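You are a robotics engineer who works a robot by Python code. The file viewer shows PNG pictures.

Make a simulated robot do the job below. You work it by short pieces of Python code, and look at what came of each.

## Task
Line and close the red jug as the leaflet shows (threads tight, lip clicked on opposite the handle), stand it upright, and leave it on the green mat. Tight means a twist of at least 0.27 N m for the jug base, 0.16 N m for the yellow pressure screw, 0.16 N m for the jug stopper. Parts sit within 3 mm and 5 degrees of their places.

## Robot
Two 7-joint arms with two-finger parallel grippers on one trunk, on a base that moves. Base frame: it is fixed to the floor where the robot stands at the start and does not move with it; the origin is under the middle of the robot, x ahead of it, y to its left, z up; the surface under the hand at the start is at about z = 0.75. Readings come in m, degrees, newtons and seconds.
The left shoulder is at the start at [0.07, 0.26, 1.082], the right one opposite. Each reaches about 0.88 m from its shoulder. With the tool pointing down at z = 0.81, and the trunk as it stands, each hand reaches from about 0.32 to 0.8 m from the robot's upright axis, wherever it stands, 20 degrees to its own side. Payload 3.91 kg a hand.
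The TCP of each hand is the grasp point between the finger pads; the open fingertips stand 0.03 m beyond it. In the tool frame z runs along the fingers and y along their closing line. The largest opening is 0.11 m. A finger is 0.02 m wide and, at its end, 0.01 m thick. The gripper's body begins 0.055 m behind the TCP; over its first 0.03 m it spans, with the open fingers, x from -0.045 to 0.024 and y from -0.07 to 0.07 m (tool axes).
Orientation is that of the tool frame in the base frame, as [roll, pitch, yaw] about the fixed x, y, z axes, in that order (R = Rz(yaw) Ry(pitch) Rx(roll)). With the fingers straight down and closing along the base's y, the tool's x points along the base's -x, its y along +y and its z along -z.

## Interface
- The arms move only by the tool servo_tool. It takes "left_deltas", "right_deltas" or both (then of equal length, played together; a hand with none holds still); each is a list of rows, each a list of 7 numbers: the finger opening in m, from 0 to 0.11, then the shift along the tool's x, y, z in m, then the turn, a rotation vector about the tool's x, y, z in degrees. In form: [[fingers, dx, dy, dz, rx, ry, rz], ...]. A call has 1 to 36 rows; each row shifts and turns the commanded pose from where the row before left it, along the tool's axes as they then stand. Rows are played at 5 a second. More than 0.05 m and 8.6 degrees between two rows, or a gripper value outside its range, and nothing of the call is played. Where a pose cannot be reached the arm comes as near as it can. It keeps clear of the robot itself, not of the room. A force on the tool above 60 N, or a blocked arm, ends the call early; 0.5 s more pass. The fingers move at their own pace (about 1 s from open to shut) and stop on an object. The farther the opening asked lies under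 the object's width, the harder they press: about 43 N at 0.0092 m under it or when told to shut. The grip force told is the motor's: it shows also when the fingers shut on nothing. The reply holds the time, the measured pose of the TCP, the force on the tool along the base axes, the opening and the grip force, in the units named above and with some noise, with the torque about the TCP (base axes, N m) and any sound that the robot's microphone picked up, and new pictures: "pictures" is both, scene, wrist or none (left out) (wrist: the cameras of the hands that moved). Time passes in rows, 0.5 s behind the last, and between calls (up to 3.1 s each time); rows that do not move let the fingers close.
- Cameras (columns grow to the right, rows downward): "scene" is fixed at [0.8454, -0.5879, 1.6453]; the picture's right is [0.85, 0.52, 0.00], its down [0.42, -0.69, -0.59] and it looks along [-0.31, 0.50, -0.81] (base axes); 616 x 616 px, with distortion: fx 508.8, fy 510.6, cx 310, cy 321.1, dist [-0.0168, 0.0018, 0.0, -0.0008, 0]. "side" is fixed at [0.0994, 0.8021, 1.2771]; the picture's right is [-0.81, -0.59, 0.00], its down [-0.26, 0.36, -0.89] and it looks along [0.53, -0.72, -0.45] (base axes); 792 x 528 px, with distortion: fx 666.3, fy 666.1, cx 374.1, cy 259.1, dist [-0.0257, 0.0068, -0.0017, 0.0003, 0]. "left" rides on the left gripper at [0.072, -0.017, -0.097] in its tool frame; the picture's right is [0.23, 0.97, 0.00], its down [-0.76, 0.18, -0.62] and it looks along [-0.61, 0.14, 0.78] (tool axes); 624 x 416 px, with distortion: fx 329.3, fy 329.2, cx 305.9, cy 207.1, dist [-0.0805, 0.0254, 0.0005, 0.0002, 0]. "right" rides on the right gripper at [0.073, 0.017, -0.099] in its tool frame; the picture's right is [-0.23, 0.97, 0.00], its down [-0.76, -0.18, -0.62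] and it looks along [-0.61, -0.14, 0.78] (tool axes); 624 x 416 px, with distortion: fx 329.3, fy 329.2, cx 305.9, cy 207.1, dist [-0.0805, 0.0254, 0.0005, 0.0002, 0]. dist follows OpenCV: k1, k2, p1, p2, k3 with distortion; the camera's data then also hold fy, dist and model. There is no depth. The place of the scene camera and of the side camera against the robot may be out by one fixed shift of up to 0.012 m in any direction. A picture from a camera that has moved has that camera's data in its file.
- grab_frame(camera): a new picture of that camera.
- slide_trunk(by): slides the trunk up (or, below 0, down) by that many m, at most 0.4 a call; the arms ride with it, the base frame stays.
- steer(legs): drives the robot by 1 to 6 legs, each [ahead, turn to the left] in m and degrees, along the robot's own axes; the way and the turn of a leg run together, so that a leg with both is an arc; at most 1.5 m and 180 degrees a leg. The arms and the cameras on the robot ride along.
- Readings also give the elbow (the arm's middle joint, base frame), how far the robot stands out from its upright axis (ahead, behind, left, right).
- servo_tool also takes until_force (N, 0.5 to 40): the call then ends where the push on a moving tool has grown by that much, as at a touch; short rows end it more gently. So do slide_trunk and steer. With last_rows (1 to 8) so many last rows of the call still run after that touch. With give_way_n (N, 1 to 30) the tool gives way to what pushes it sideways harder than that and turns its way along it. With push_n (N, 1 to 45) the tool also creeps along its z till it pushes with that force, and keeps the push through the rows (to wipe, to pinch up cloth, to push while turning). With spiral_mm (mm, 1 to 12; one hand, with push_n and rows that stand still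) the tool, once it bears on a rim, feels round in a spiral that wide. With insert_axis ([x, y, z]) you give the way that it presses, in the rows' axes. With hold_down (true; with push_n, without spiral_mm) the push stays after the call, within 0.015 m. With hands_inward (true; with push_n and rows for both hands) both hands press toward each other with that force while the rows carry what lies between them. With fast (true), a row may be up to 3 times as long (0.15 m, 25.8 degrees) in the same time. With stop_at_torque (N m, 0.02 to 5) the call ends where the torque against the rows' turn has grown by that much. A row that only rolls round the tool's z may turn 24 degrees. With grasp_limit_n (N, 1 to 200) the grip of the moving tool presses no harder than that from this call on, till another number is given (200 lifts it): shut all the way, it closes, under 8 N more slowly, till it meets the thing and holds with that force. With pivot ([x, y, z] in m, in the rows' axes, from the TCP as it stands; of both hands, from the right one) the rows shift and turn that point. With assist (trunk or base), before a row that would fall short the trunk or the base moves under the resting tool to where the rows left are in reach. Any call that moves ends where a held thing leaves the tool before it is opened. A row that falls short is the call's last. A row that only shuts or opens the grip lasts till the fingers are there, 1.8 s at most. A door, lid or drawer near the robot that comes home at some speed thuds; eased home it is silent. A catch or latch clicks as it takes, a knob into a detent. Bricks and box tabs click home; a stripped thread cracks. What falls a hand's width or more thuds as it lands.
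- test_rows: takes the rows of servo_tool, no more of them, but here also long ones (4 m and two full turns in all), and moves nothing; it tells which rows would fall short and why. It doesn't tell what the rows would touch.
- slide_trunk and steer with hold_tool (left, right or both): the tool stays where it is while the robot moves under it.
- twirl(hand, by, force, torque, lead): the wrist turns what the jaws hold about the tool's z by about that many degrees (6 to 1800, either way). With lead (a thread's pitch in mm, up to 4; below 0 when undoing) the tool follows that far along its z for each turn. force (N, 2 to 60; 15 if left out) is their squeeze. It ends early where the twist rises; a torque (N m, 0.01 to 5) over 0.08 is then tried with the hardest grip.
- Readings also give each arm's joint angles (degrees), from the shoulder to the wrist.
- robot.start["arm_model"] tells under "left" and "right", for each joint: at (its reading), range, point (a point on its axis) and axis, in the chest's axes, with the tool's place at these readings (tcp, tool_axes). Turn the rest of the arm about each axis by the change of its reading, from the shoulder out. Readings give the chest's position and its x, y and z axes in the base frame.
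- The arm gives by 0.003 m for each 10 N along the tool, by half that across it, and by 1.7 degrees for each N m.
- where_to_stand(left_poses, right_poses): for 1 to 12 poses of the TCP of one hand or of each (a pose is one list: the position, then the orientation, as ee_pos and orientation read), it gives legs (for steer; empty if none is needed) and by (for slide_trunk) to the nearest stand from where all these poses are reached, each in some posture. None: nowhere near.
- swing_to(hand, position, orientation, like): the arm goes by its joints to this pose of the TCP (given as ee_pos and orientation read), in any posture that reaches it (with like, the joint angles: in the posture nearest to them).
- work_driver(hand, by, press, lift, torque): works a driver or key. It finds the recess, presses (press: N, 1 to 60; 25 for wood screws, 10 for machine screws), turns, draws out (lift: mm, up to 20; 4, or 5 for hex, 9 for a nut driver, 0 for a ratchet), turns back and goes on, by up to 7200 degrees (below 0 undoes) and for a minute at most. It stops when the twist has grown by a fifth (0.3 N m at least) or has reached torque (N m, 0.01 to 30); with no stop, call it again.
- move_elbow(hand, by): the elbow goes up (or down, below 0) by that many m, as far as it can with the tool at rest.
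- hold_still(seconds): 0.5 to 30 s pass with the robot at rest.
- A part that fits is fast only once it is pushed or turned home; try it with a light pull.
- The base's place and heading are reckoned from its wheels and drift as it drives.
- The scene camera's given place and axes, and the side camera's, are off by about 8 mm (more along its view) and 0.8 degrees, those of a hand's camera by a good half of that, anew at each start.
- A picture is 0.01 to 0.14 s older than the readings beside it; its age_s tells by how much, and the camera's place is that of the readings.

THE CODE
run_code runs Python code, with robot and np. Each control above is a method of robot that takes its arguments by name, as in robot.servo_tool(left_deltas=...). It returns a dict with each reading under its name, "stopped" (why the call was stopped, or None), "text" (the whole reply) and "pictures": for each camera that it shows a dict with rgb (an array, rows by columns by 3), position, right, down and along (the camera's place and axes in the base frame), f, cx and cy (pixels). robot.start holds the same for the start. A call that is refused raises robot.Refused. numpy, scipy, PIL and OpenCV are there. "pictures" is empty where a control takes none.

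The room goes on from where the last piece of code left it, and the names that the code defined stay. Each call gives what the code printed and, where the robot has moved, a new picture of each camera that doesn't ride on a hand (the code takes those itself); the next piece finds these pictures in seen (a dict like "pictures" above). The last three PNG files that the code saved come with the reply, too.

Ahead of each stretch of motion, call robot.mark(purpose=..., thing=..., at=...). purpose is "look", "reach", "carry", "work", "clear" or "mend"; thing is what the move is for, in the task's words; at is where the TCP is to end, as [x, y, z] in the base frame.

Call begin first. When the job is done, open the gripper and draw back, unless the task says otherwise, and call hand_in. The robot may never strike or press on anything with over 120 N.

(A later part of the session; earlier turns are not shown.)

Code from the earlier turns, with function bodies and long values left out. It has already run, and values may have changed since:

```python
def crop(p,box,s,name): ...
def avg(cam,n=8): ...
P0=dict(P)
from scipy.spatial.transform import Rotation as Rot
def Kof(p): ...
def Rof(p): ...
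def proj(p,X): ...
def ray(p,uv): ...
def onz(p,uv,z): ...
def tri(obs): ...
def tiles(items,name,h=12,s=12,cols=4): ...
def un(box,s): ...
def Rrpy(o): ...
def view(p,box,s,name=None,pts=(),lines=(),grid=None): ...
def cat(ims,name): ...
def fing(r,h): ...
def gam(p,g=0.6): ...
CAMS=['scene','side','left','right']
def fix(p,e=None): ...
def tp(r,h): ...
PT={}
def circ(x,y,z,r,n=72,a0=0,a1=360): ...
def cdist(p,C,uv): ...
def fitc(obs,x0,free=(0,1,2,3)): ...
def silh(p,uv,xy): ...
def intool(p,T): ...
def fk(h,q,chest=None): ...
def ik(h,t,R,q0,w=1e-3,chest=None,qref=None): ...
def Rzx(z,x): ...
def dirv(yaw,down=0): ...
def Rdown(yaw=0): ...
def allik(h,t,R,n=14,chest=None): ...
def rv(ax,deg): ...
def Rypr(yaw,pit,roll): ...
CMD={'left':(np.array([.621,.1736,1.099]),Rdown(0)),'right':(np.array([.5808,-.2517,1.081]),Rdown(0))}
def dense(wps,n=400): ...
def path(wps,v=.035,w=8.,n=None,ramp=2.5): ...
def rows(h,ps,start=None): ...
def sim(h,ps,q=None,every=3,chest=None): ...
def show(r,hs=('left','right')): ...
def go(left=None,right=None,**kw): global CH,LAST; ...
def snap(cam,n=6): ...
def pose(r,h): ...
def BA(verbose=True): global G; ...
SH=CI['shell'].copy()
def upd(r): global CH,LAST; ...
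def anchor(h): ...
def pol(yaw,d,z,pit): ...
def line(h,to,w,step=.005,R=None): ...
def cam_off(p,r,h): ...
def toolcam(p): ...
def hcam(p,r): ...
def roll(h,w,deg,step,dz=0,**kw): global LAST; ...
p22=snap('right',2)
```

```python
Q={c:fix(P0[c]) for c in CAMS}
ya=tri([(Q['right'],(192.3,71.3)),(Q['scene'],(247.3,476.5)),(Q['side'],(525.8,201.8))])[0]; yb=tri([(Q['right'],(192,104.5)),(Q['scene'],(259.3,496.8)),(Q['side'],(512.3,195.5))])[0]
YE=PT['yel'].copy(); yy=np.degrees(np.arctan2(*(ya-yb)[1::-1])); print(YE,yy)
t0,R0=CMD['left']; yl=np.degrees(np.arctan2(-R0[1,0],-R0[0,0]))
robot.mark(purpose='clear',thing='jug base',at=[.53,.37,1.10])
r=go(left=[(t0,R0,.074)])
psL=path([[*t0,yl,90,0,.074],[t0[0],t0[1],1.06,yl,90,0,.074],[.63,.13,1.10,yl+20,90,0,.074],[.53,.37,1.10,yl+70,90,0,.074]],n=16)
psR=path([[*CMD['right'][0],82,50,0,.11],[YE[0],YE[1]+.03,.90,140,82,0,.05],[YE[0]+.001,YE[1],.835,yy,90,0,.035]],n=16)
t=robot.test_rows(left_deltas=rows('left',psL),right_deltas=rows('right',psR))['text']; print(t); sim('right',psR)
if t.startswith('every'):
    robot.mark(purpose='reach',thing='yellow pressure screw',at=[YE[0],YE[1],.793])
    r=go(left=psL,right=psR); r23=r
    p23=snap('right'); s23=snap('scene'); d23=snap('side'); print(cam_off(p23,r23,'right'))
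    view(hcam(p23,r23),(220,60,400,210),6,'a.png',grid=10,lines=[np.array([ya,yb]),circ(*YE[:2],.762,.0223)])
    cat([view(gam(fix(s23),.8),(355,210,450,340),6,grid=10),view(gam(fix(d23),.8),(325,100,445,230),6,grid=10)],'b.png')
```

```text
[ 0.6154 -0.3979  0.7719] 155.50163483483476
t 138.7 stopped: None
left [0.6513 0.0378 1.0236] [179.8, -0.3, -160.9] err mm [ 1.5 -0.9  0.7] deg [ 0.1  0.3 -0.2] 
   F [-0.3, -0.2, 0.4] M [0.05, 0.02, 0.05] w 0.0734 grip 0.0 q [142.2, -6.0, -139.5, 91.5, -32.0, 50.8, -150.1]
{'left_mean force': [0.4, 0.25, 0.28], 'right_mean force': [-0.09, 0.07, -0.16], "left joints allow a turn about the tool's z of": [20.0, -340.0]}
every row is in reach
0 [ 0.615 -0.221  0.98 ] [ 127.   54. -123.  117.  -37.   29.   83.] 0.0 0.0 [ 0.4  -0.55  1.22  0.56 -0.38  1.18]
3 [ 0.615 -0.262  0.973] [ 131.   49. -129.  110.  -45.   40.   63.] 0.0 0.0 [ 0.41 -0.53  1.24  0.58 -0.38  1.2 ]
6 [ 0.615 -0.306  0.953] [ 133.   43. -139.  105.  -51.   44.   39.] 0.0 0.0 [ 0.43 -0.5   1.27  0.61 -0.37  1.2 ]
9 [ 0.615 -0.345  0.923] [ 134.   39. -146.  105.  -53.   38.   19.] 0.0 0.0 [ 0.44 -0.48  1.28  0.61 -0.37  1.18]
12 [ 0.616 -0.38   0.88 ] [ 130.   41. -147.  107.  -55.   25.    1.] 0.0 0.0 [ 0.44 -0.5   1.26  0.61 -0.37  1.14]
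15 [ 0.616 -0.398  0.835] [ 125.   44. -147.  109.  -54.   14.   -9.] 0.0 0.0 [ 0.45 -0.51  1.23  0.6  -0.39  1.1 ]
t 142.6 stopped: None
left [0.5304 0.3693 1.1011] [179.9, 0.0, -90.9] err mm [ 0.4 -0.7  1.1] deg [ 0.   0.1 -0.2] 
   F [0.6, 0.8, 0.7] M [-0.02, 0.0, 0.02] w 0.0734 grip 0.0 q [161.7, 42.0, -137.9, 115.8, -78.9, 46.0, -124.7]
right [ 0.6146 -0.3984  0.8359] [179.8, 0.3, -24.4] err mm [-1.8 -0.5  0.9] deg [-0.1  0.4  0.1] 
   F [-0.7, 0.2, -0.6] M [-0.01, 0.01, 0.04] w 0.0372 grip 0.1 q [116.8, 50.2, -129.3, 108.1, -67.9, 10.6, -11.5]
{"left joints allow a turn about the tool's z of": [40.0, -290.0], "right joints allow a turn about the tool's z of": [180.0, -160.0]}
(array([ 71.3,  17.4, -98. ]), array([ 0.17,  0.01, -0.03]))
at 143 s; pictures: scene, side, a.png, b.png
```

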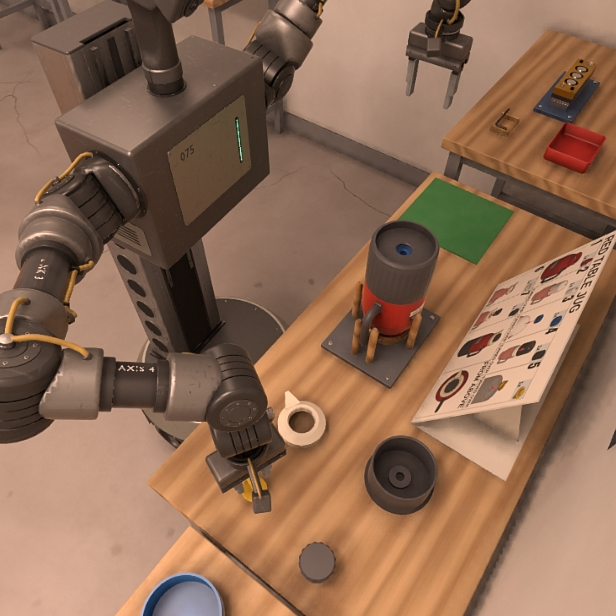

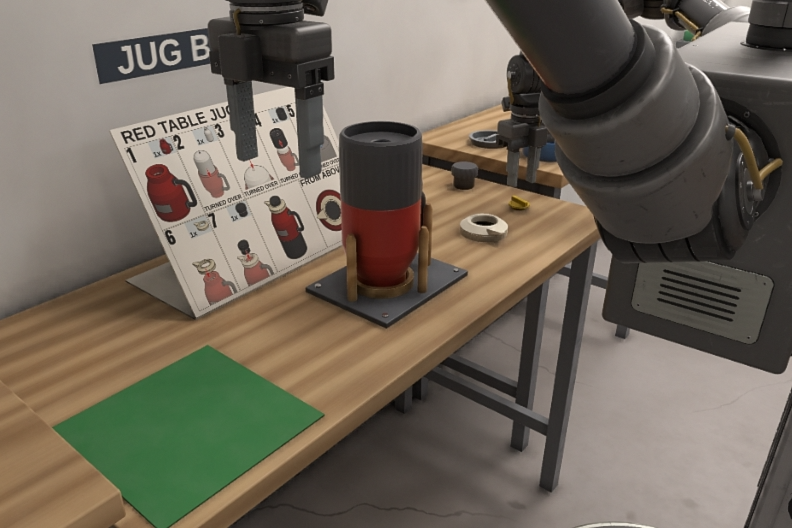

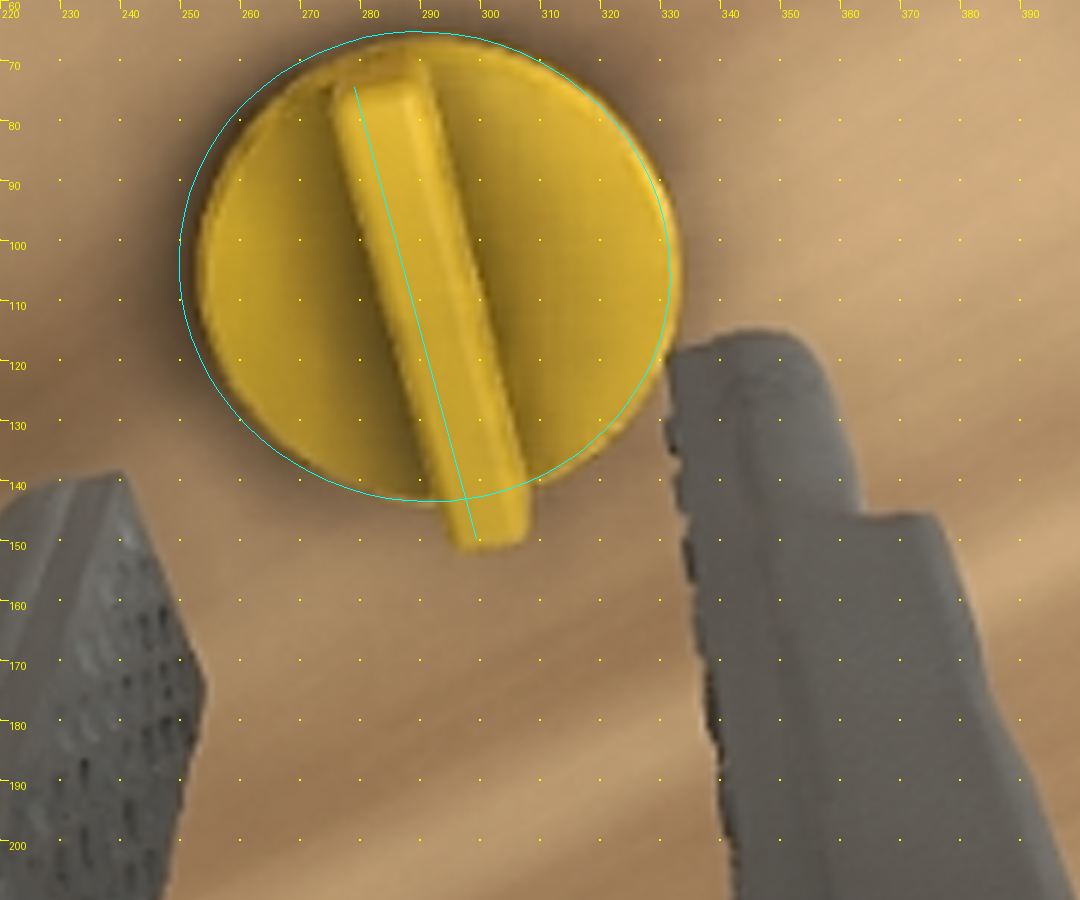

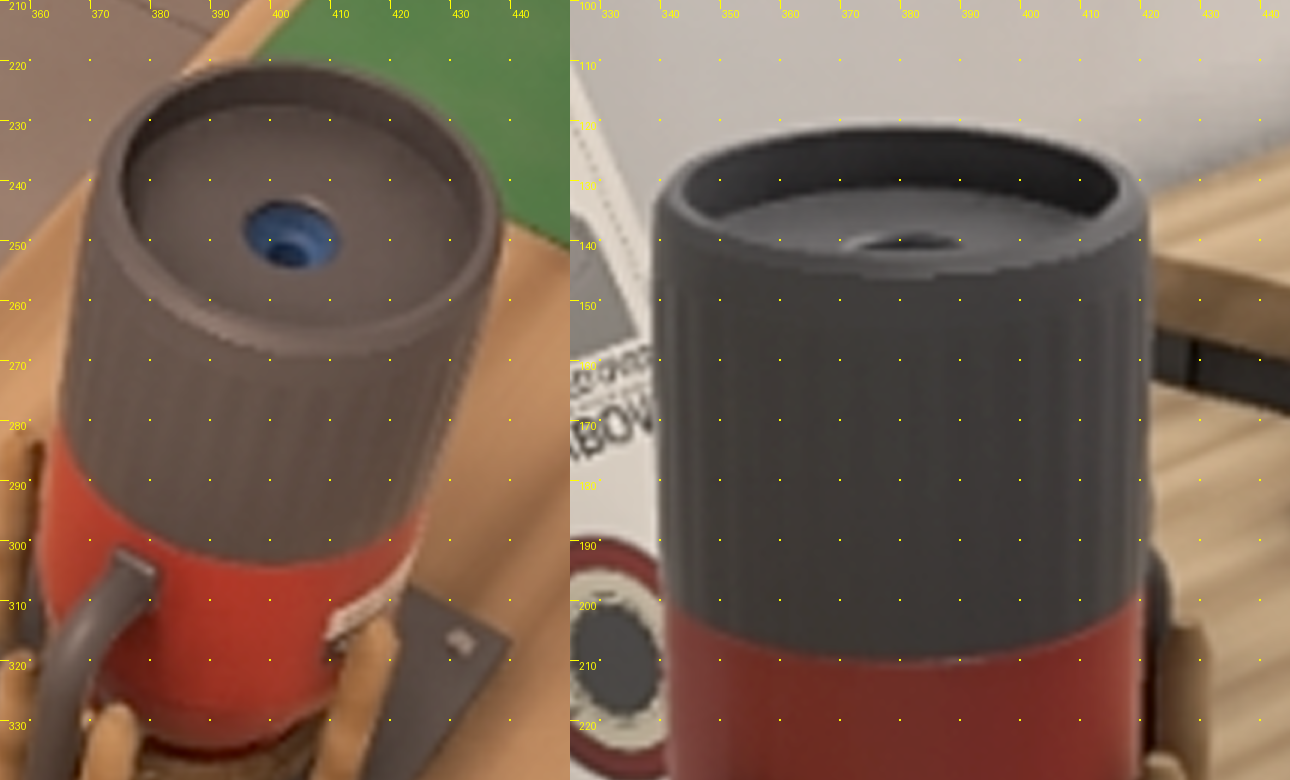

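```python
H=hcam(p23,r23)
c,e=fitc([(H,[(252.8,105),(258,86),(272,71.5),(292,66.3),(312,72),(327,85),(333.7,105),(328,124),(312,140),(290,144.3),(272,138),(258,123)])],[*YE[:2],.7615,.022],(0,1,3)); print(c,e)
fa,fb=onz(H,[(283.3,75),(301.8,151.2)],.771); print(fa,fb,(fa+fb)/2,np.degrees(np.arctan2(*(fb-fa)[1::-1])))
TOP,e=fitc([(fix(s23),[(375,239),(382,254),(400,263.5),(420,263),(435,248),(428,231),(403,221.3),(385,225)]),(fix(d23),[(343.7,132),(355,138.5),(380,141.8),(405,138.7),(416.3,131),(400,123),(380,121.3),(360,123)])],[*SH[:2],1.009,.0524]); print('top',TOP,e)
d=c[:2]-pose(r23,'right')[0][:2]; print(d)
t0=CMD['right'][0]; g=np.array([t0[0]+d[0],t0[1]+d[1],.7922])
r=go(right=path([[*t0,yy,90,0,.035],[*g,yy,90,0,.022]],v=.014))
p24=snap('right',3); view(hcam(p24,r),(220,90,380,240),6,'a.png',grid=10,lines=[circ(*pose(r,'right')[0][:2],.7615,c[3])])
```

```text
[ 0.6142 -0.3985  0.7615  0.0221] 0.38
[ 0.6333 -0.4078  0.771 ] [ 0.5942 -0.389   0.771 ] [ 0.6137 -0.3984  0.771 ] 154.3935572720277
top [0.6517 0.037  1.0097 0.0524] 0.2
[-0.0004 -0.0001]
t 144.2 stopped: None
right [ 0.6139 -0.3975  0.7929] [179.7, 0.4, -24.4] err mm [-2.1  0.4  0.7] deg [-0.1  0.5  0.1] 
   F [0.2, -0.7, 1.9] M [-0.03, -0.01, 0.01] w 0.0221 grip 0.0 q [108.7, 50.7, -126.0, 106.3, -66.7, 5.7, -12.6]
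{"right joints allow a turn about the tool's z of": [180.0, -160.0]}
at 144 s; pictures: scene, side, a.png
```

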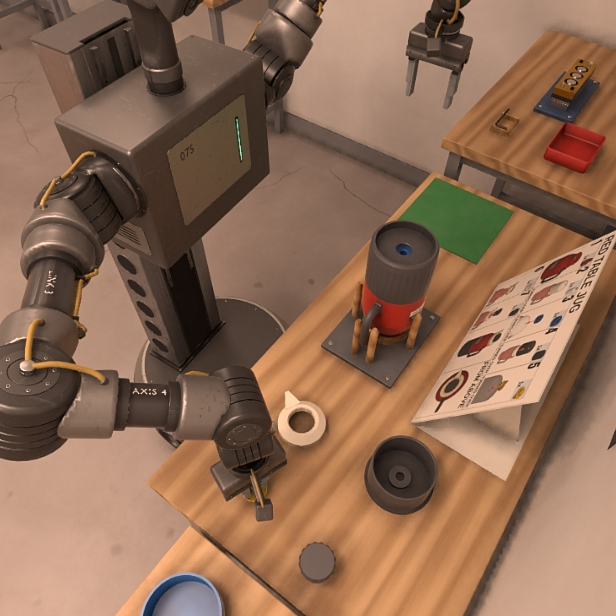

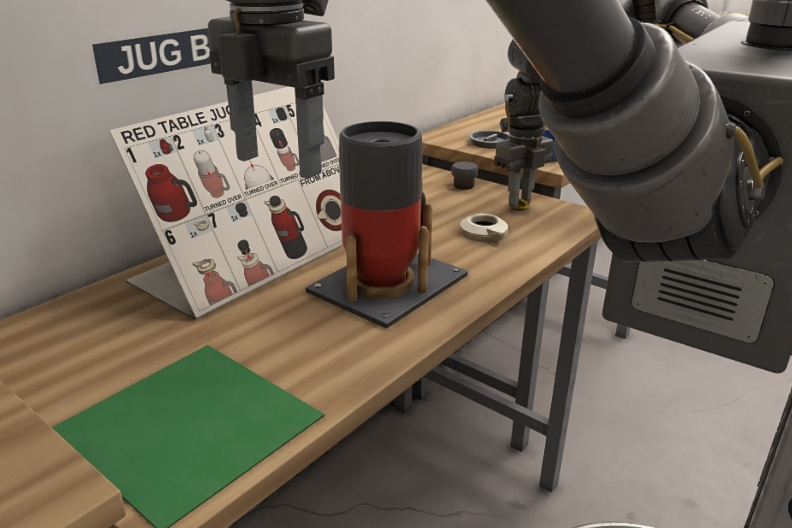

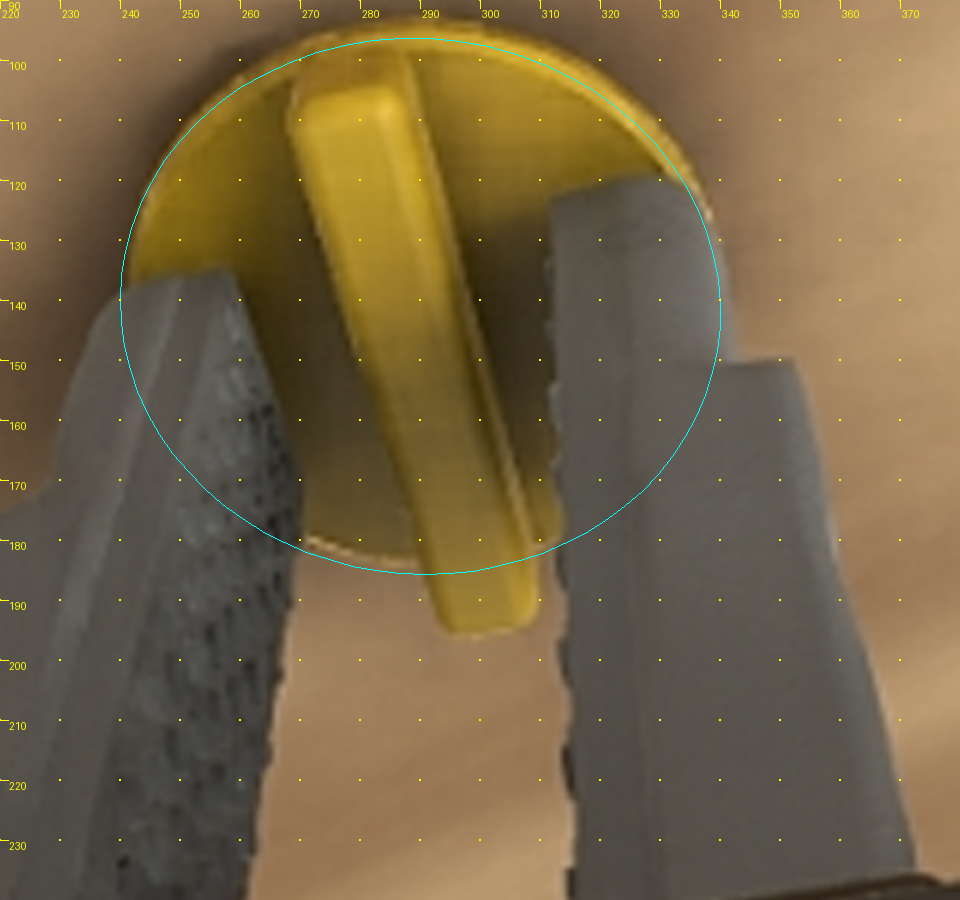

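```python
r=go(right=[(*CMD['right'],0.)],grasp_limit_n=35); r25=r
p25=snap('right',3)
t0=CMD['right'][0]; X,Y=.6517+.0008,.037+.0005
for yaw in (350,335,320):
    ps=path([[*t0,yy,90,0,0],[t0[0],t0[1],.83,yy,90,0,0],[.62,-.25,1.02,yy+.55*(yaw-yy),90,0,0],[.64,-.07,1.075,yaw-12,90,0,0],[X,Y,1.07,yaw,90,0,0]],w=8.3)
    t=robot.test_rows(right_deltas=rows('right',ps))['text']; print(yaw,len(ps),t); sim('right',ps,every=6)
view(toolcam(p25),(220,90,380,240),6,'a.png',grid=10,lines=[circ(0,0,.0314,.0221)])
```

```text
t 145.1 stopped: None
right [ 0.6132 -0.3984  0.7931] [179.7, 0.4, -24.4] err mm [-2.8 -0.5  0.9] deg [-0.1  0.5  0.1] 
   F [-0.9, 0.2, 0.5] M [0.0, 0.0, -0.01] w 0.0064 grip 32.8 q [108.7, 50.9, -126.0, 106.4, -66.7, 5.6, -12.6]
{'left_mean force': [0.11, -0.15, 0.14], 'right_mean force': [-0.38, -0.03, 0.56], "right joints allow a turn about the tool's z of": [180.0, -160.0]}
350 30 every row is in reach
0 [ 0.616 -0.398  0.799] [ 110.   51. -126.  106.  -67.    6.  -13.] 0.0 0.0 [ 0.45 -0.54  1.15  0.61 -0.39  1.07]
6 [ 0.617 -0.358  0.938] [ 126.   46. -122.  109.  -77.   21.  -39.] 0.0 0.0 [ 0.44 -0.51  1.24  0.59 -0.34  1.2 ]
12 [ 0.619 -0.292  0.995] [ 132.   37. -120.  109.  -77.   30.  -79.] 0.0 0.0 [ 0.45 -0.46  1.28  0.58 -0.28  1.25]
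18 [ 0.623 -0.211  1.041] [ 136.   25. -118.  104.  -74.   38. -120.] 0.0 0.0 [ 0.46 -0.4   1.33  0.58 -0.2   1.29]
24 [ 0.638 -0.091  1.074] [ 138.    7. -120.   91.  -67.   47. -162.] 0.0 0.0 [ 0.46 -0.28  1.36  0.58 -0.08  1.32]
29 [0.652 0.038 1.07 ] [ 138.  -13. -127.   72.  -56.   59. -172.] 0.0 0.0 [ 0.45 -0.15  1.34  0.59  0.04  1.3 ]
335 28 every row is in reach
0 [ 0.616 -0.398  0.799] [ 110.   51. -126.  106.  -67.    6.  -13.] 0.0 0.0 [ 0.45 -0.54  1.15  0.61 -0.39  1.07]
6 [ 0.617 -0.354  0.941] [ 126.   45. -122.  109.  -78.   22.  -38.] 0.0 0.0 [ 0.44 -0.51  1.24  0.59 -0.34  1.2 ]
12 [ 0.619 -0.281  1.002] [ 132.   35. -119.  109.  -77.   31.  -78.] 0.0 0.0 [ 0.45 -0.46  1.29  0.58 -0.27  1.26]
18 [ 0.626 -0.187  1.052] [ 136.   22. -117.  102.  -73.   40. -120.] 0.0 0.0 [ 0.46 -0.37  1.33  0.58 -0.17  1.3 ]
24 [ 0.645 -0.024  1.074] [ 137.   -3. -120.   81.  -66.   51. -157.] 0.0 0.0 [ 0.46 -0.21  1.35  0.59 -0.02  1.31]
27 [0.652 0.038 1.07 ] [ 136.  -13. -123.   70.  -63.   57. -162.] 0.0 0.0 [ 0.46 -0.15  1.33  0.59  0.05  1.3 ]
320 26 every row is in reach
0 [ 0.616 -0.398  0.799] [ 110.   51. -126.  106.  -67.    6.  -13.] 0.0 0.0 [ 0.45 -0.54  1.15  0.61 -0.39  1.07]
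6 [ 0.617 -0.35   0.945] [ 127.   45. -121.  110.  -78.   22.  -38.] 0.0 0.0 [ 0.44 -0.51  1.24  0.59 -0.34  1.21]
12 [ 0.619 -0.267  1.01 ] [ 132.   33. -118.  108.  -77.   32.  -78.] 0.0 0.0 [ 0.45 -0.45  1.3   0.58 -0.25  1.27]
18 [ 0.63  -0.152  1.063] [ 136.   17. -117.   98.  -73.   42. -120.] 0.0 0.0 [ 0.46 -0.34  1.34  0.58 -0.14  1.31]
24 [0.652 0.031 1.071] [ 136.  -12. -122.   71.  -65.   56. -147.] 0.0 0.0 [ 0.46 -0.16  1.33  0.59  0.04  1.3 ]
25 [0.652 0.038 1.07 ] [ 136.  -13. -123.   70.  -65.   57. -148.] 0.0 0.0 [ 0.46 -0.15  1.33  0.59  0.05  1.3 ]
at 145 s; pictures: scene, side, a.png
```

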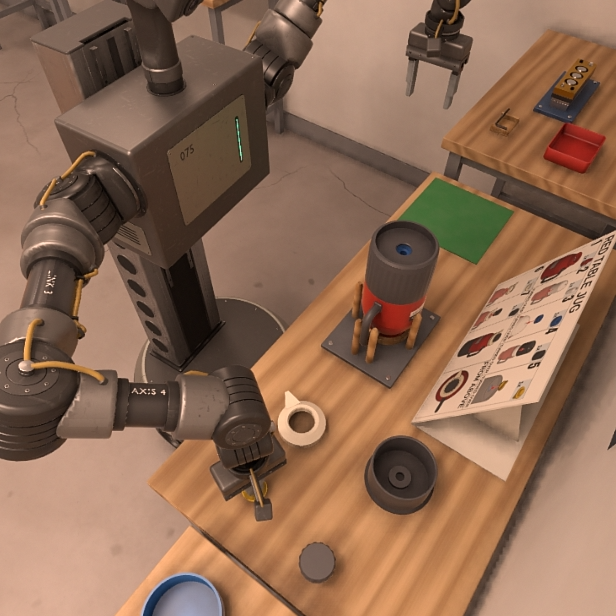

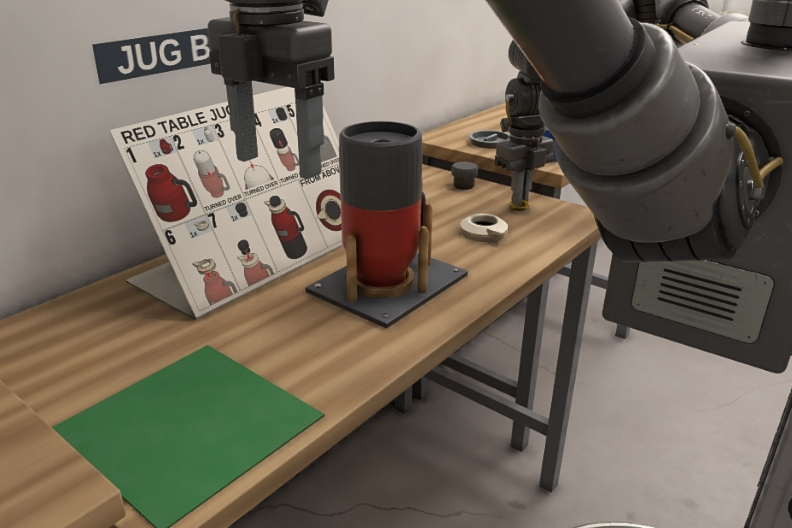

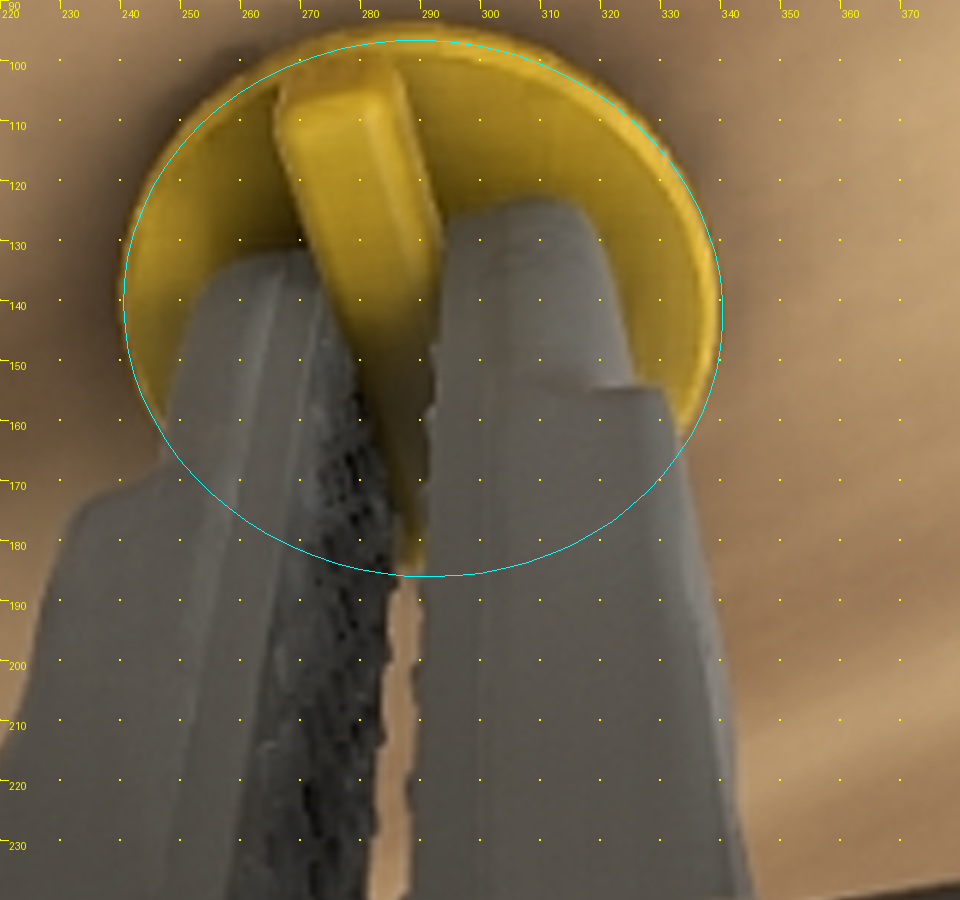

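```python
CMD['right']=(CMD['right'][0]+[-.0022,-.0002,.0008],Rot.from_rotvec(np.radians([-.1,.4,.1])).as_matrix()@CMD['right'][1])
t0=CMD['right'][0]; X,Y=.6520,.0372; yaw=330
ps=path([[*t0,yy,90,0,0],[t0[0],t0[1],.83,yy,90,0,0],[.62,-.25,1.02,yy+.55*(yaw-yy),90,0,0],[.64,-.07,1.075,yaw-12,90,0,0],[X,Y,1.068,yaw,90,0,0]],w=8.2)
robot.mark(purpose='carry',thing='yellow pressure screw',at=[X,Y,1.032])
r=go(right=ps); r26=r
p26=snap('right'); s26=snap('scene'); d26=snap('side'); H=hcam(p26,r26); t=pose(r26,'right')[0]
view(gam(H,.7),(160,0,430,240),4,'a.png',grid=10,lines=[circ(*t[:2],*TOP[2:])])
Ls=[circ(*TOP),circ(*TOP[:2],t[2]-.0314,.0221)]
cat([view(gam(fix(s26),.8),(355,180,450,290),6,lines=Ls),view(gam(fix(d26),.8),(335,70,425,160),8,lines=Ls)],'b.png')
```

```text
t 151.2 stopped: None
right [0.6525 0.0366 1.07  ] [179.8, 0.1, 150.0] err mm [ 0.5 -0.6  2. ] deg [ 0.1 -0.2  0. ] 
   F [-0.9, 0.6, 0.5] M [-0.03, -0.02, -0.03] w 0.0064 grip 32.9 q [136.8, -12.9, -123.6, 71.4, -61.5, 56.7, -155.0]
{"right joints allow a turn about the tool's z of": [340.0, -30.0]}
at 151 s; pictures: scene, side, a.png, b.png
```

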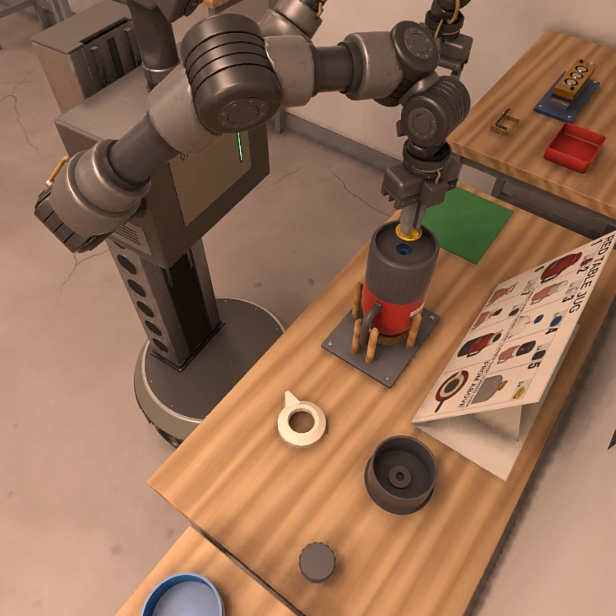

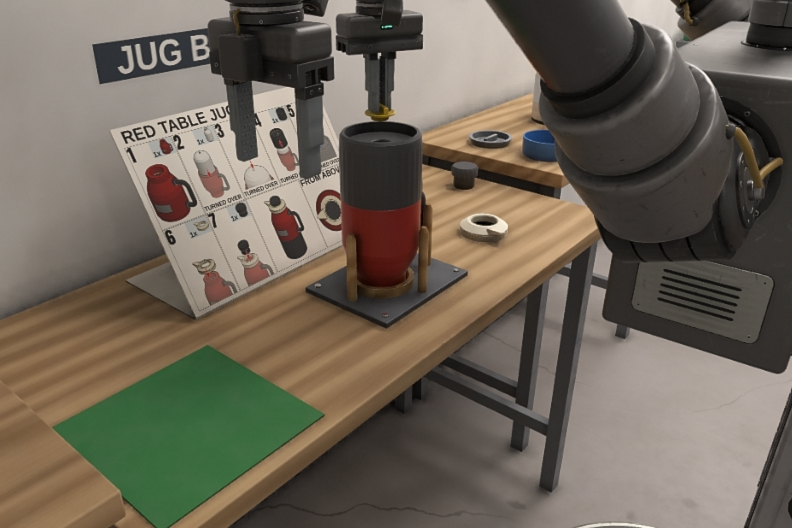

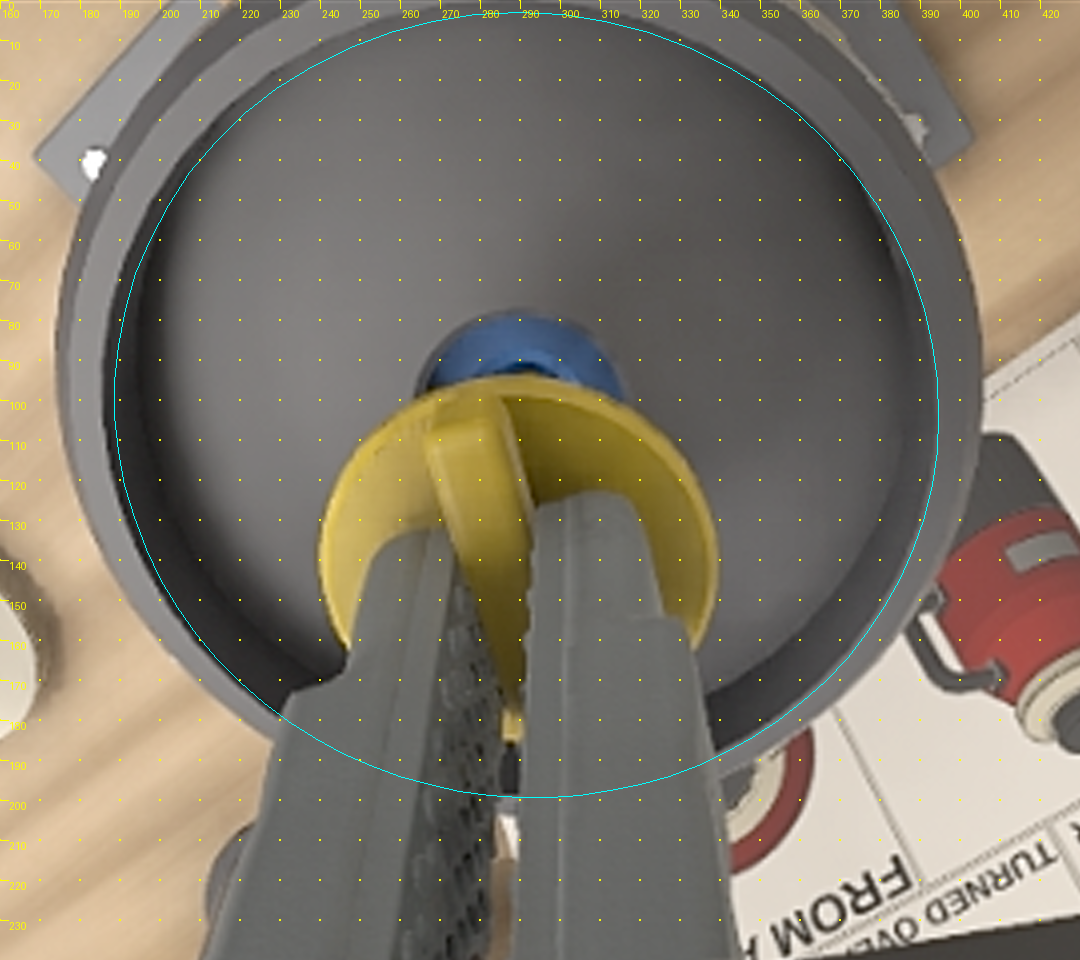

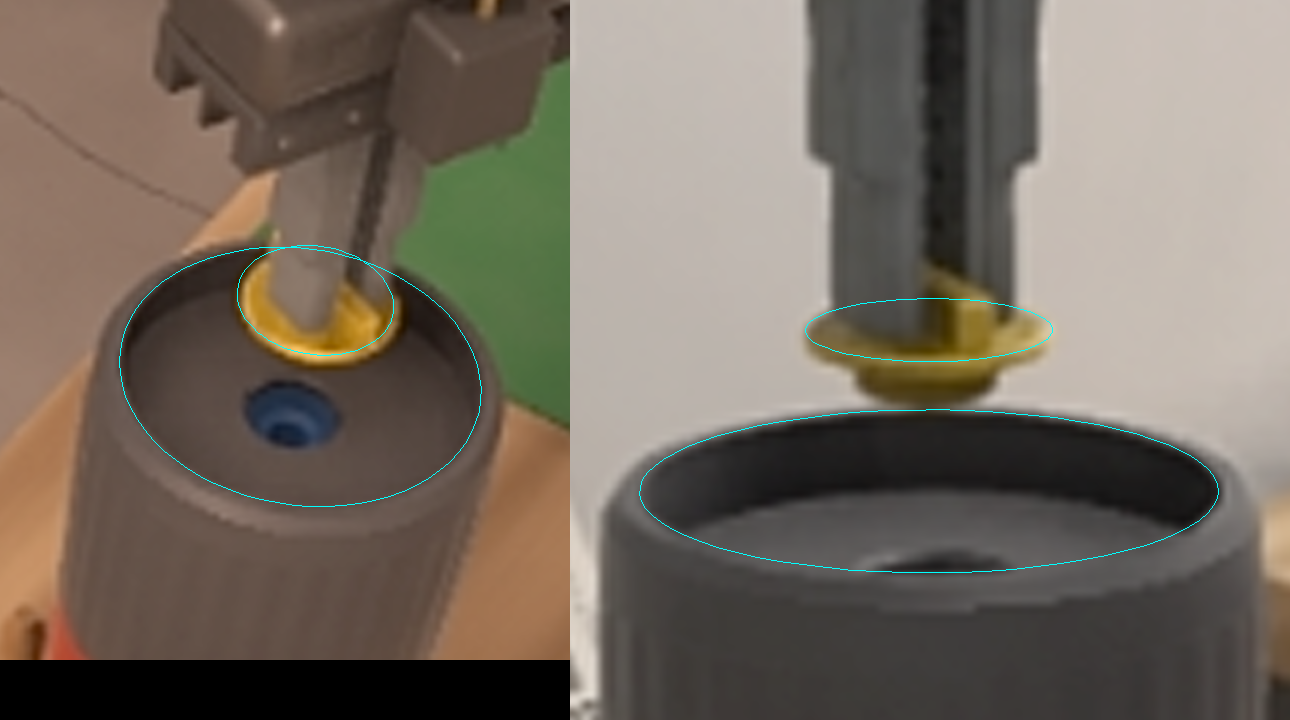

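```python
c,e=fitc([(toolcam(p26),[(185.5,100),(190,68),(203,43),(220,25),(193,135),(210,163),(228,178),(394.5,100),(390,68),(377,43),(356,23),(387,140),(368,170),(341,187.5)])],[0,0,.06,.0524],(0,1,2)); print(c,e)
yv,e=fitc([(toolcam(p26),[(239.7,140),(246,117),(264,100),(289,93.8),(315,100),(333,118),(339.8,140),(334,161),(246,160)])],[0,0,.032,.0221],(0,1,2)); print(yv,e)
y2,e=fitc([(fix(s26),[(394.3,230),(400,238.5),(410,241),(419,237.5),(422,232),(419,225)]),(fix(d26),[(364.3,112),(395,112),(371,115.3),(388,115.3)])],[*TOP[:2],1.037,.0221],(0,1,2)); print(y2-TOP,e)
d=CMD['right'][1]@np.r_[c[:2]-yv[:2],0]; print(d)
```

```text
[ 0.0018 -0.0003  0.0578  0.0524] 0.64
[ 0.001  -0.0001  0.0319  0.0221] 0.28
[ 0.0017 -0.0015  0.0273 -0.0303] 0.72
[-0.0008  0.0002  0.    ]
at 151 s; pictures: none, as the robot has not moved
```

```python
t0=CMD['right'][0]; g=t0+[-.0012,.0007,-.029]
r=go(right=path([[*t0,yaw,90,0,0],[*g,yaw,90,0,0]],v=.012))
r=go(right=[(g,CMD['right'][1],0)]*6,push_n=3.5); r27=r
p27=snap('right',3); s27=snap('scene',3); d27=snap('side',3)
view(gam(toolcam(p27),.7),(160,0,430,240),4,'a.png',grid=10,lines=[circ(*yv)])
cat([view(gam(fix(s27),.8),(355,180,450,290),6),view(gam(fix(d27),.8),(335,70,425,160),8)],'b.png')
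```

```text
t 152.5 stopped: None
right [0.6502 0.0383 1.0401] [179.8, 0.1, 150.0] err mm [-0.6  0.4  1.1] deg [ 0.1 -0.2  0. ] 
   F [0.1, 0.6, -0.4] M [-0.01, 0.02, -0.01] w 0.0064 grip 33.3 q [133.8, -11.6, -121.8, 75.1, -60.4, 51.4, -151.9]
{"right joints allow a turn about the tool's z of": [330.0, -40.0]}
t 153.9 stopped: None
right [0.6507 0.0377 1.035 ] [179.8, 0.0, 150.0] err mm [-0.1 -0.2 -4. ] deg [ 0.2 -0.1  0. ] 
   F [0.6, -1.4, 4.9] M [0.0, 0.07, -0.03] w 0.0064 grip 33.1 q [133.2, -11.6, -121.7, 75.2, -60.2, 50.9, -151.6]
{'left_mean force': [-0.28, -0.3, 0.14], 'right_mean force': [0.33, -0.1, 0.9], "right joints allow a turn about the tool's z of": [330.0, -40.0]}
at 154 s; pictures: scene, side, a.png, b.png
```

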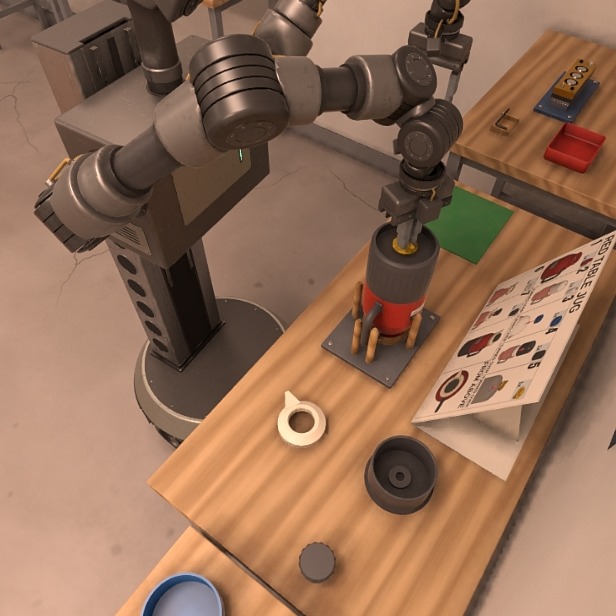

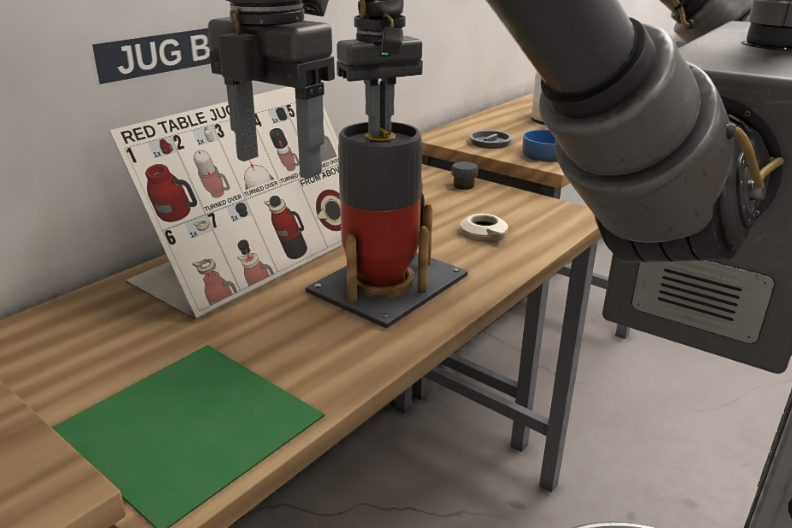

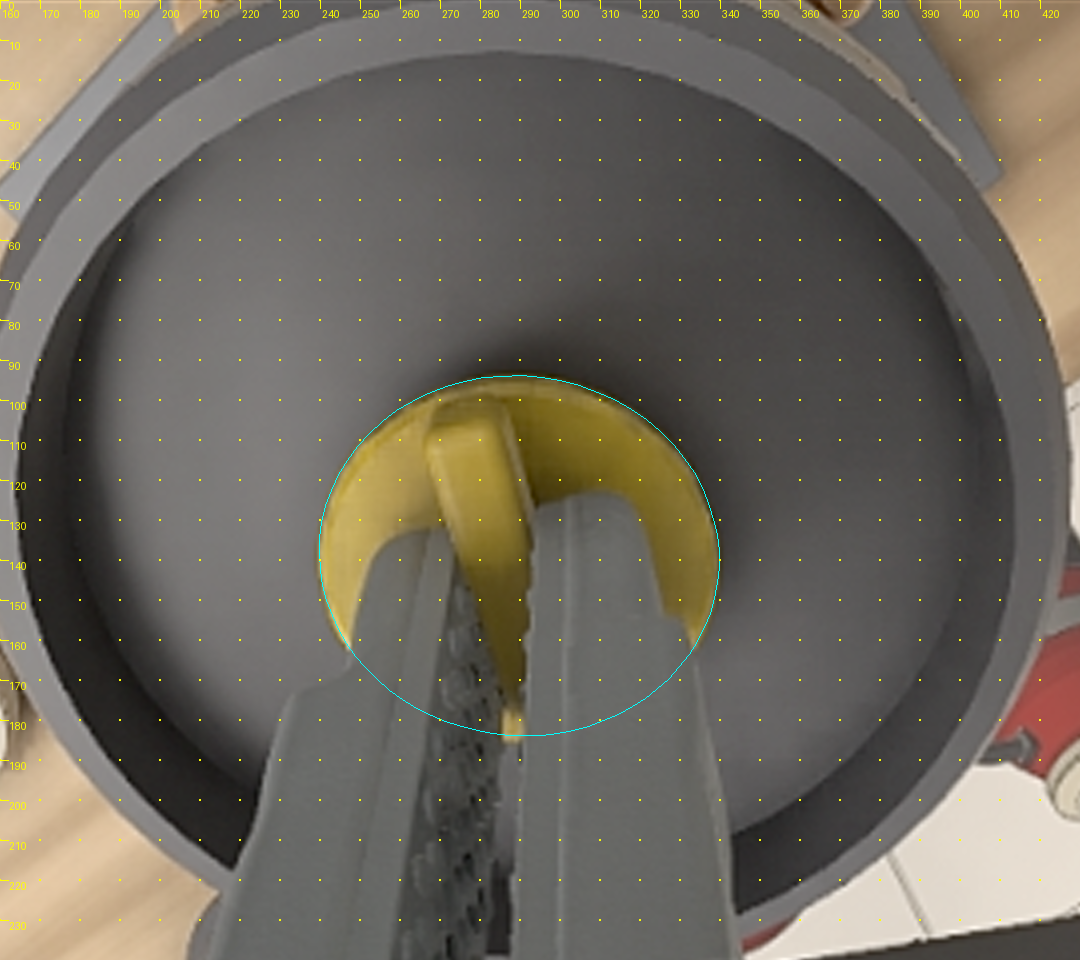

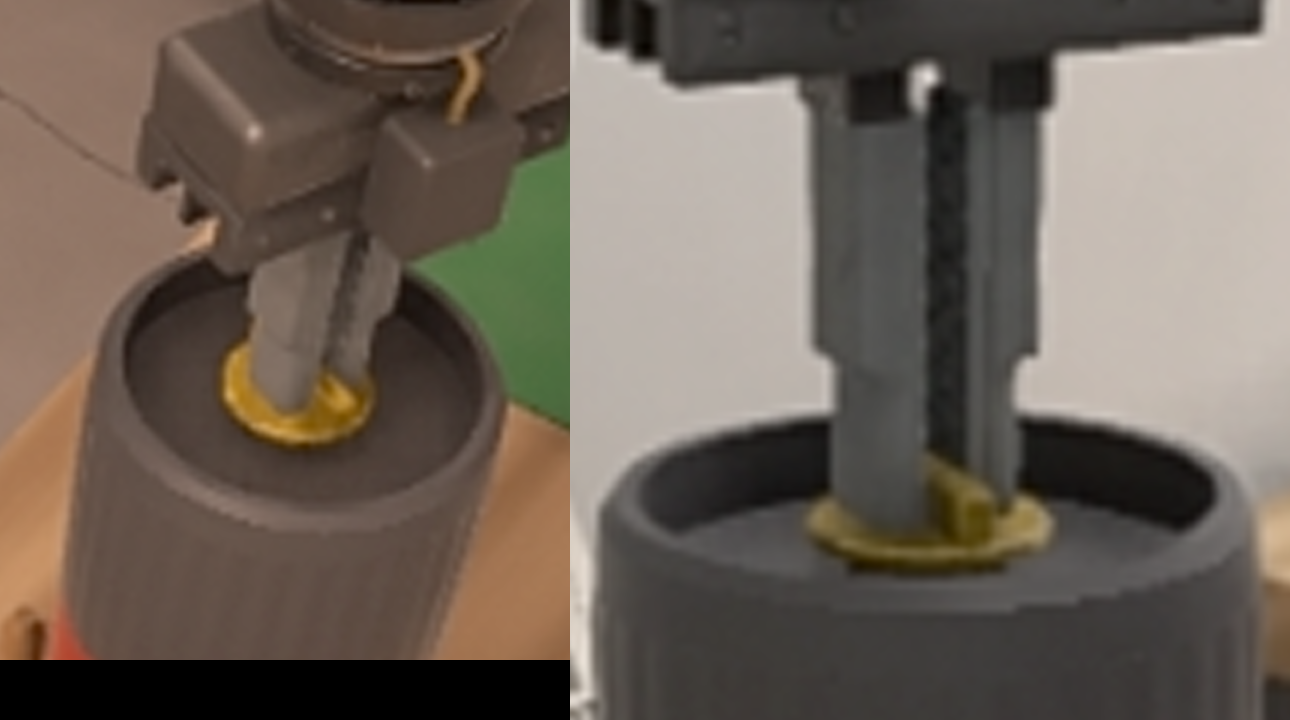

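```python
from scipy.ndimage import map_coordinates, gaussian_filter
def autoc(p,x0,free,angs,win=3.,sign=0,it=3):
    x=np.array(x0,float); im=gaussian_filter(p['rgb'].astype(float),(.6,.6,0))
    for k in range(it):
        a=np.radians(np.array(angs,float)); f=lambda r:proj(p,np.c_[x[0]+r*np.cos(a),x[1]+r*np.sin(a),np.full(len(a),x[2])])
        u=f(x[3]); n=f(x[3]+.0005)-u; n/=np.linalg.norm(n,axis=1,keepdims=True); s=np.arange(-win,win+.01,.1); pts=[]
        for ui,ni in zip(u,n):
            if not(3<ui[0]<im.shape[1]-4 and 3<ui[1]<im.shape[0]-4): continue
            smp=lambda o:np.array([map_coordinates(im[...,c],[ui[1]+(s+o)*ni[1],ui[0]+(s+o)*ni[0]],order=1) for c in range(3)])
            gr=smp(.6)-smp(-.6); sc_=np.linalg.norm(gr,axis=0) if sign==0 else sign*gr.sum(0)
            pts.append(ui+s[np.argmax(sc_)]*ni)
        x,e=fitc([(p,pts)],x,free); win=max(1.5,win*.6)
    return x,e
ANG=list(range(-125,126,10))
def rim(p): return autoc(toolcam(p),[.001,0,.022,.0524],(0,1,2),ANG,win=5,sign=1)
print(rim(p27))
robot.mark(purpose='work',thing='yellow pressure screw',at=[.651,.0375,1.03])
r=roll('right',0,324,12,push_n=3,stop_at_torque=.14)
p28=snap('right',3); print(rim(p28))
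view(gam(toolcam(p28),.7),(160,0,430,240),3,'a.png',lines=[circ(*yv)])
```

```text
(array([ 0.0011, -0.0001,  0.0247,  0.0524]), 0.43)
t 159.8 stopped: None
right [0.6511 0.0377 1.0328] [180.0, 0.0, -174.2] err mm [0. 0. 0.] deg [ 0.   0.  -0.2] 
   F [1.5, 0.3, 4.6] M [0.03, -0.04, 0.03] w 0.0064 grip 32.8 q [123.8, -10.4, -104.7, 66.9, -84.9, 38.6, 159.0]
{"right joints allow a turn about the tool's z of": [10.0, -200.0]}
   yaw 5.8
(array([ 0.0011, -0.0001,  0.0229,  0.0524]), 0.2)
at 160 s; pictures: scene, side, a.png
```

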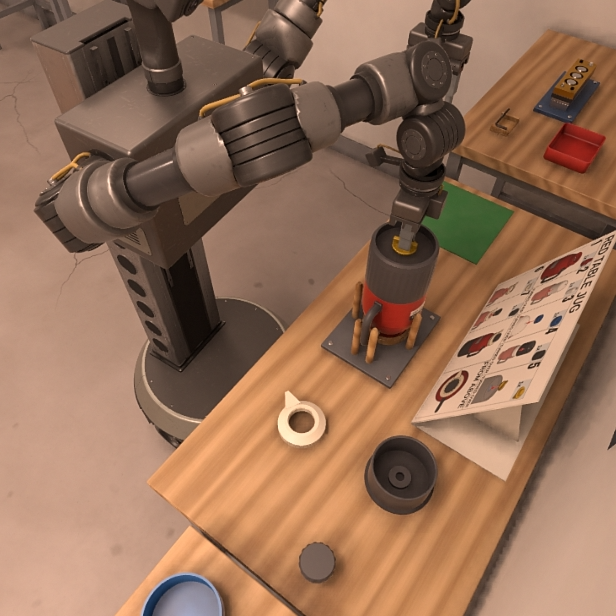

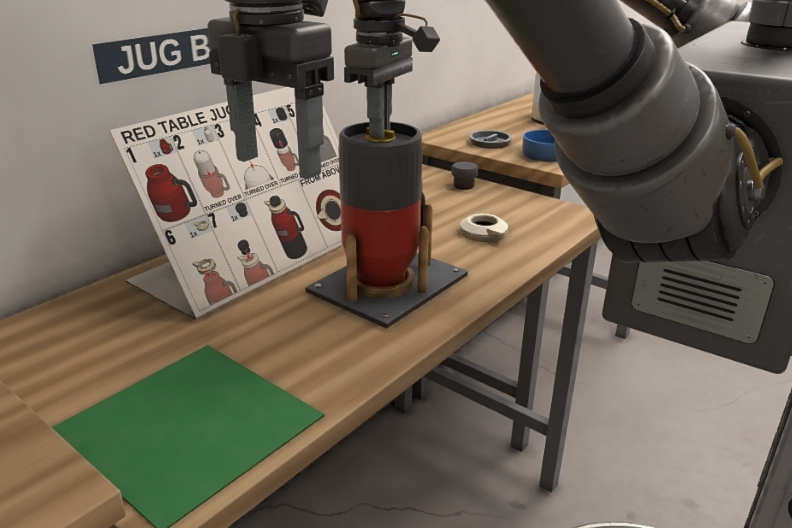

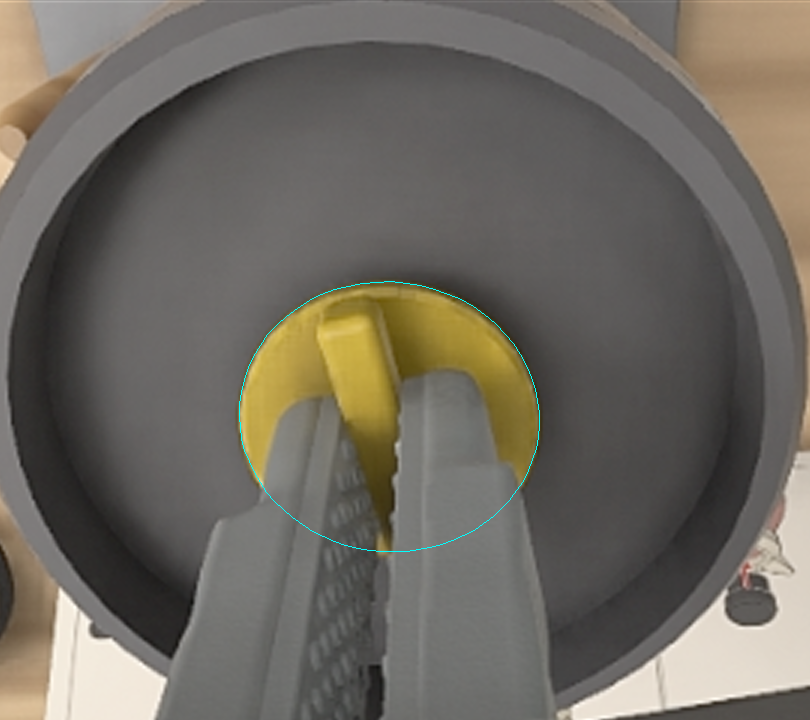

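```python
def restroke(h,wopen,back):
    t0,R0=CMD[h]
    t=robot.test_rows(**{h+'_deltas':[[wopen,0,0,0,0,0,-back/8]]*8})['text']; print(t)
    assert t.startswith('every')
    go(**{h:[(t0+[0,0,.0007],R0,wopen)]})
    roll(h,wopen,-back,22.5)
    go(**{h:[(*CMD[h],0.)]})
restroke('right',.056,180)
r=roll('right',0,180,9,push_n=3,stop_at_torque=.14)
p29=snap('right',3); print(rim(p29)); print(autoc(toolcam(p29),yv,(0,1,2),range(-100,101,10),win=5))
view(gam(toolcam(p29),.7),(160,0,430,240),3,'a.png',lines=[circ(*yv)])
```

```text
every row is in reach
t 160.8 stopped: None
right [0.6506 0.0375 1.0324] [180.0, -0.1, -174.2] err mm [-0.5 -0.2 -1.1] deg [-0.   0.1 -0.2] 
   F [0.1, 0.3, -1.0] M [0.0, 0.01, 0.01] w 0.0559 grip 0.0 q [124.4, -10.4, -105.9, 67.8, -83.3, 39.7, 159.9]
{"right joints allow a turn about the tool's z of": [10.0, -200.0]}
t 163.1 stopped: None
right [0.6505 0.0363 1.0324] [-179.8, -0.2, 6.1] err mm [0. 0. 0.] deg [ 0.2 -0.2  0.1] 
   F [-0.1, 0.5, -0.4] M [0.01, 0.0, 0.0] w 0.0559 grip 0.1 q [137.0, -12.6, -129.0, 78.6, -46.6, 53.7, 0.5]
{"right joints allow a turn about the tool's z of": [190.0, -60.0]}
   yaw -173.9
t 165.1 stopped: None
right [0.6507 0.0379 1.0337] [-179.8, -0.3, 6.1] err mm [0.2 1.6 1.3] deg [ 0.2 -0.3  0.1] 
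   F [-0.3, 0.6, 0.4] M [0.07, -0.02, 0.01] w 0.0068 grip 34.6 q [137.1, -12.5, -128.9, 78.8, -46.6, 53.6, 0.5]
{'left_mean force': [-0.13, -0.01, -0.12], 'right_mean force': [-0.08, 0.24, 0.21], "right joints allow a turn about the tool's z of": [190.0, -60.0]}
t 169.8 stopped: None
right [0.6498 0.0378 1.033 ] [179.8, -0.2, -174.1] err mm [0. 0. 0.] deg [ 0.2  0.2 -0.1] 
   F [-1.5, 1.3, 3.7] M [-0.02, 0.07, 0.02] w 0.0068 grip 34.2 q [123.5, -10.3, -104.4, 67.1, -85.0, 38.5, 158.9]
{"right joints allow a turn about the tool's z of": [10.0, -200.0]}
   yaw 5.9
(array([-0.0011, -0.0001,  0.0219,  0.0524]), 0.49)
(array([-0.0017, -0.0003,  0.0319,  0.0221]), 0.38)
at 170 s; pictures: scene, side, a.png
```

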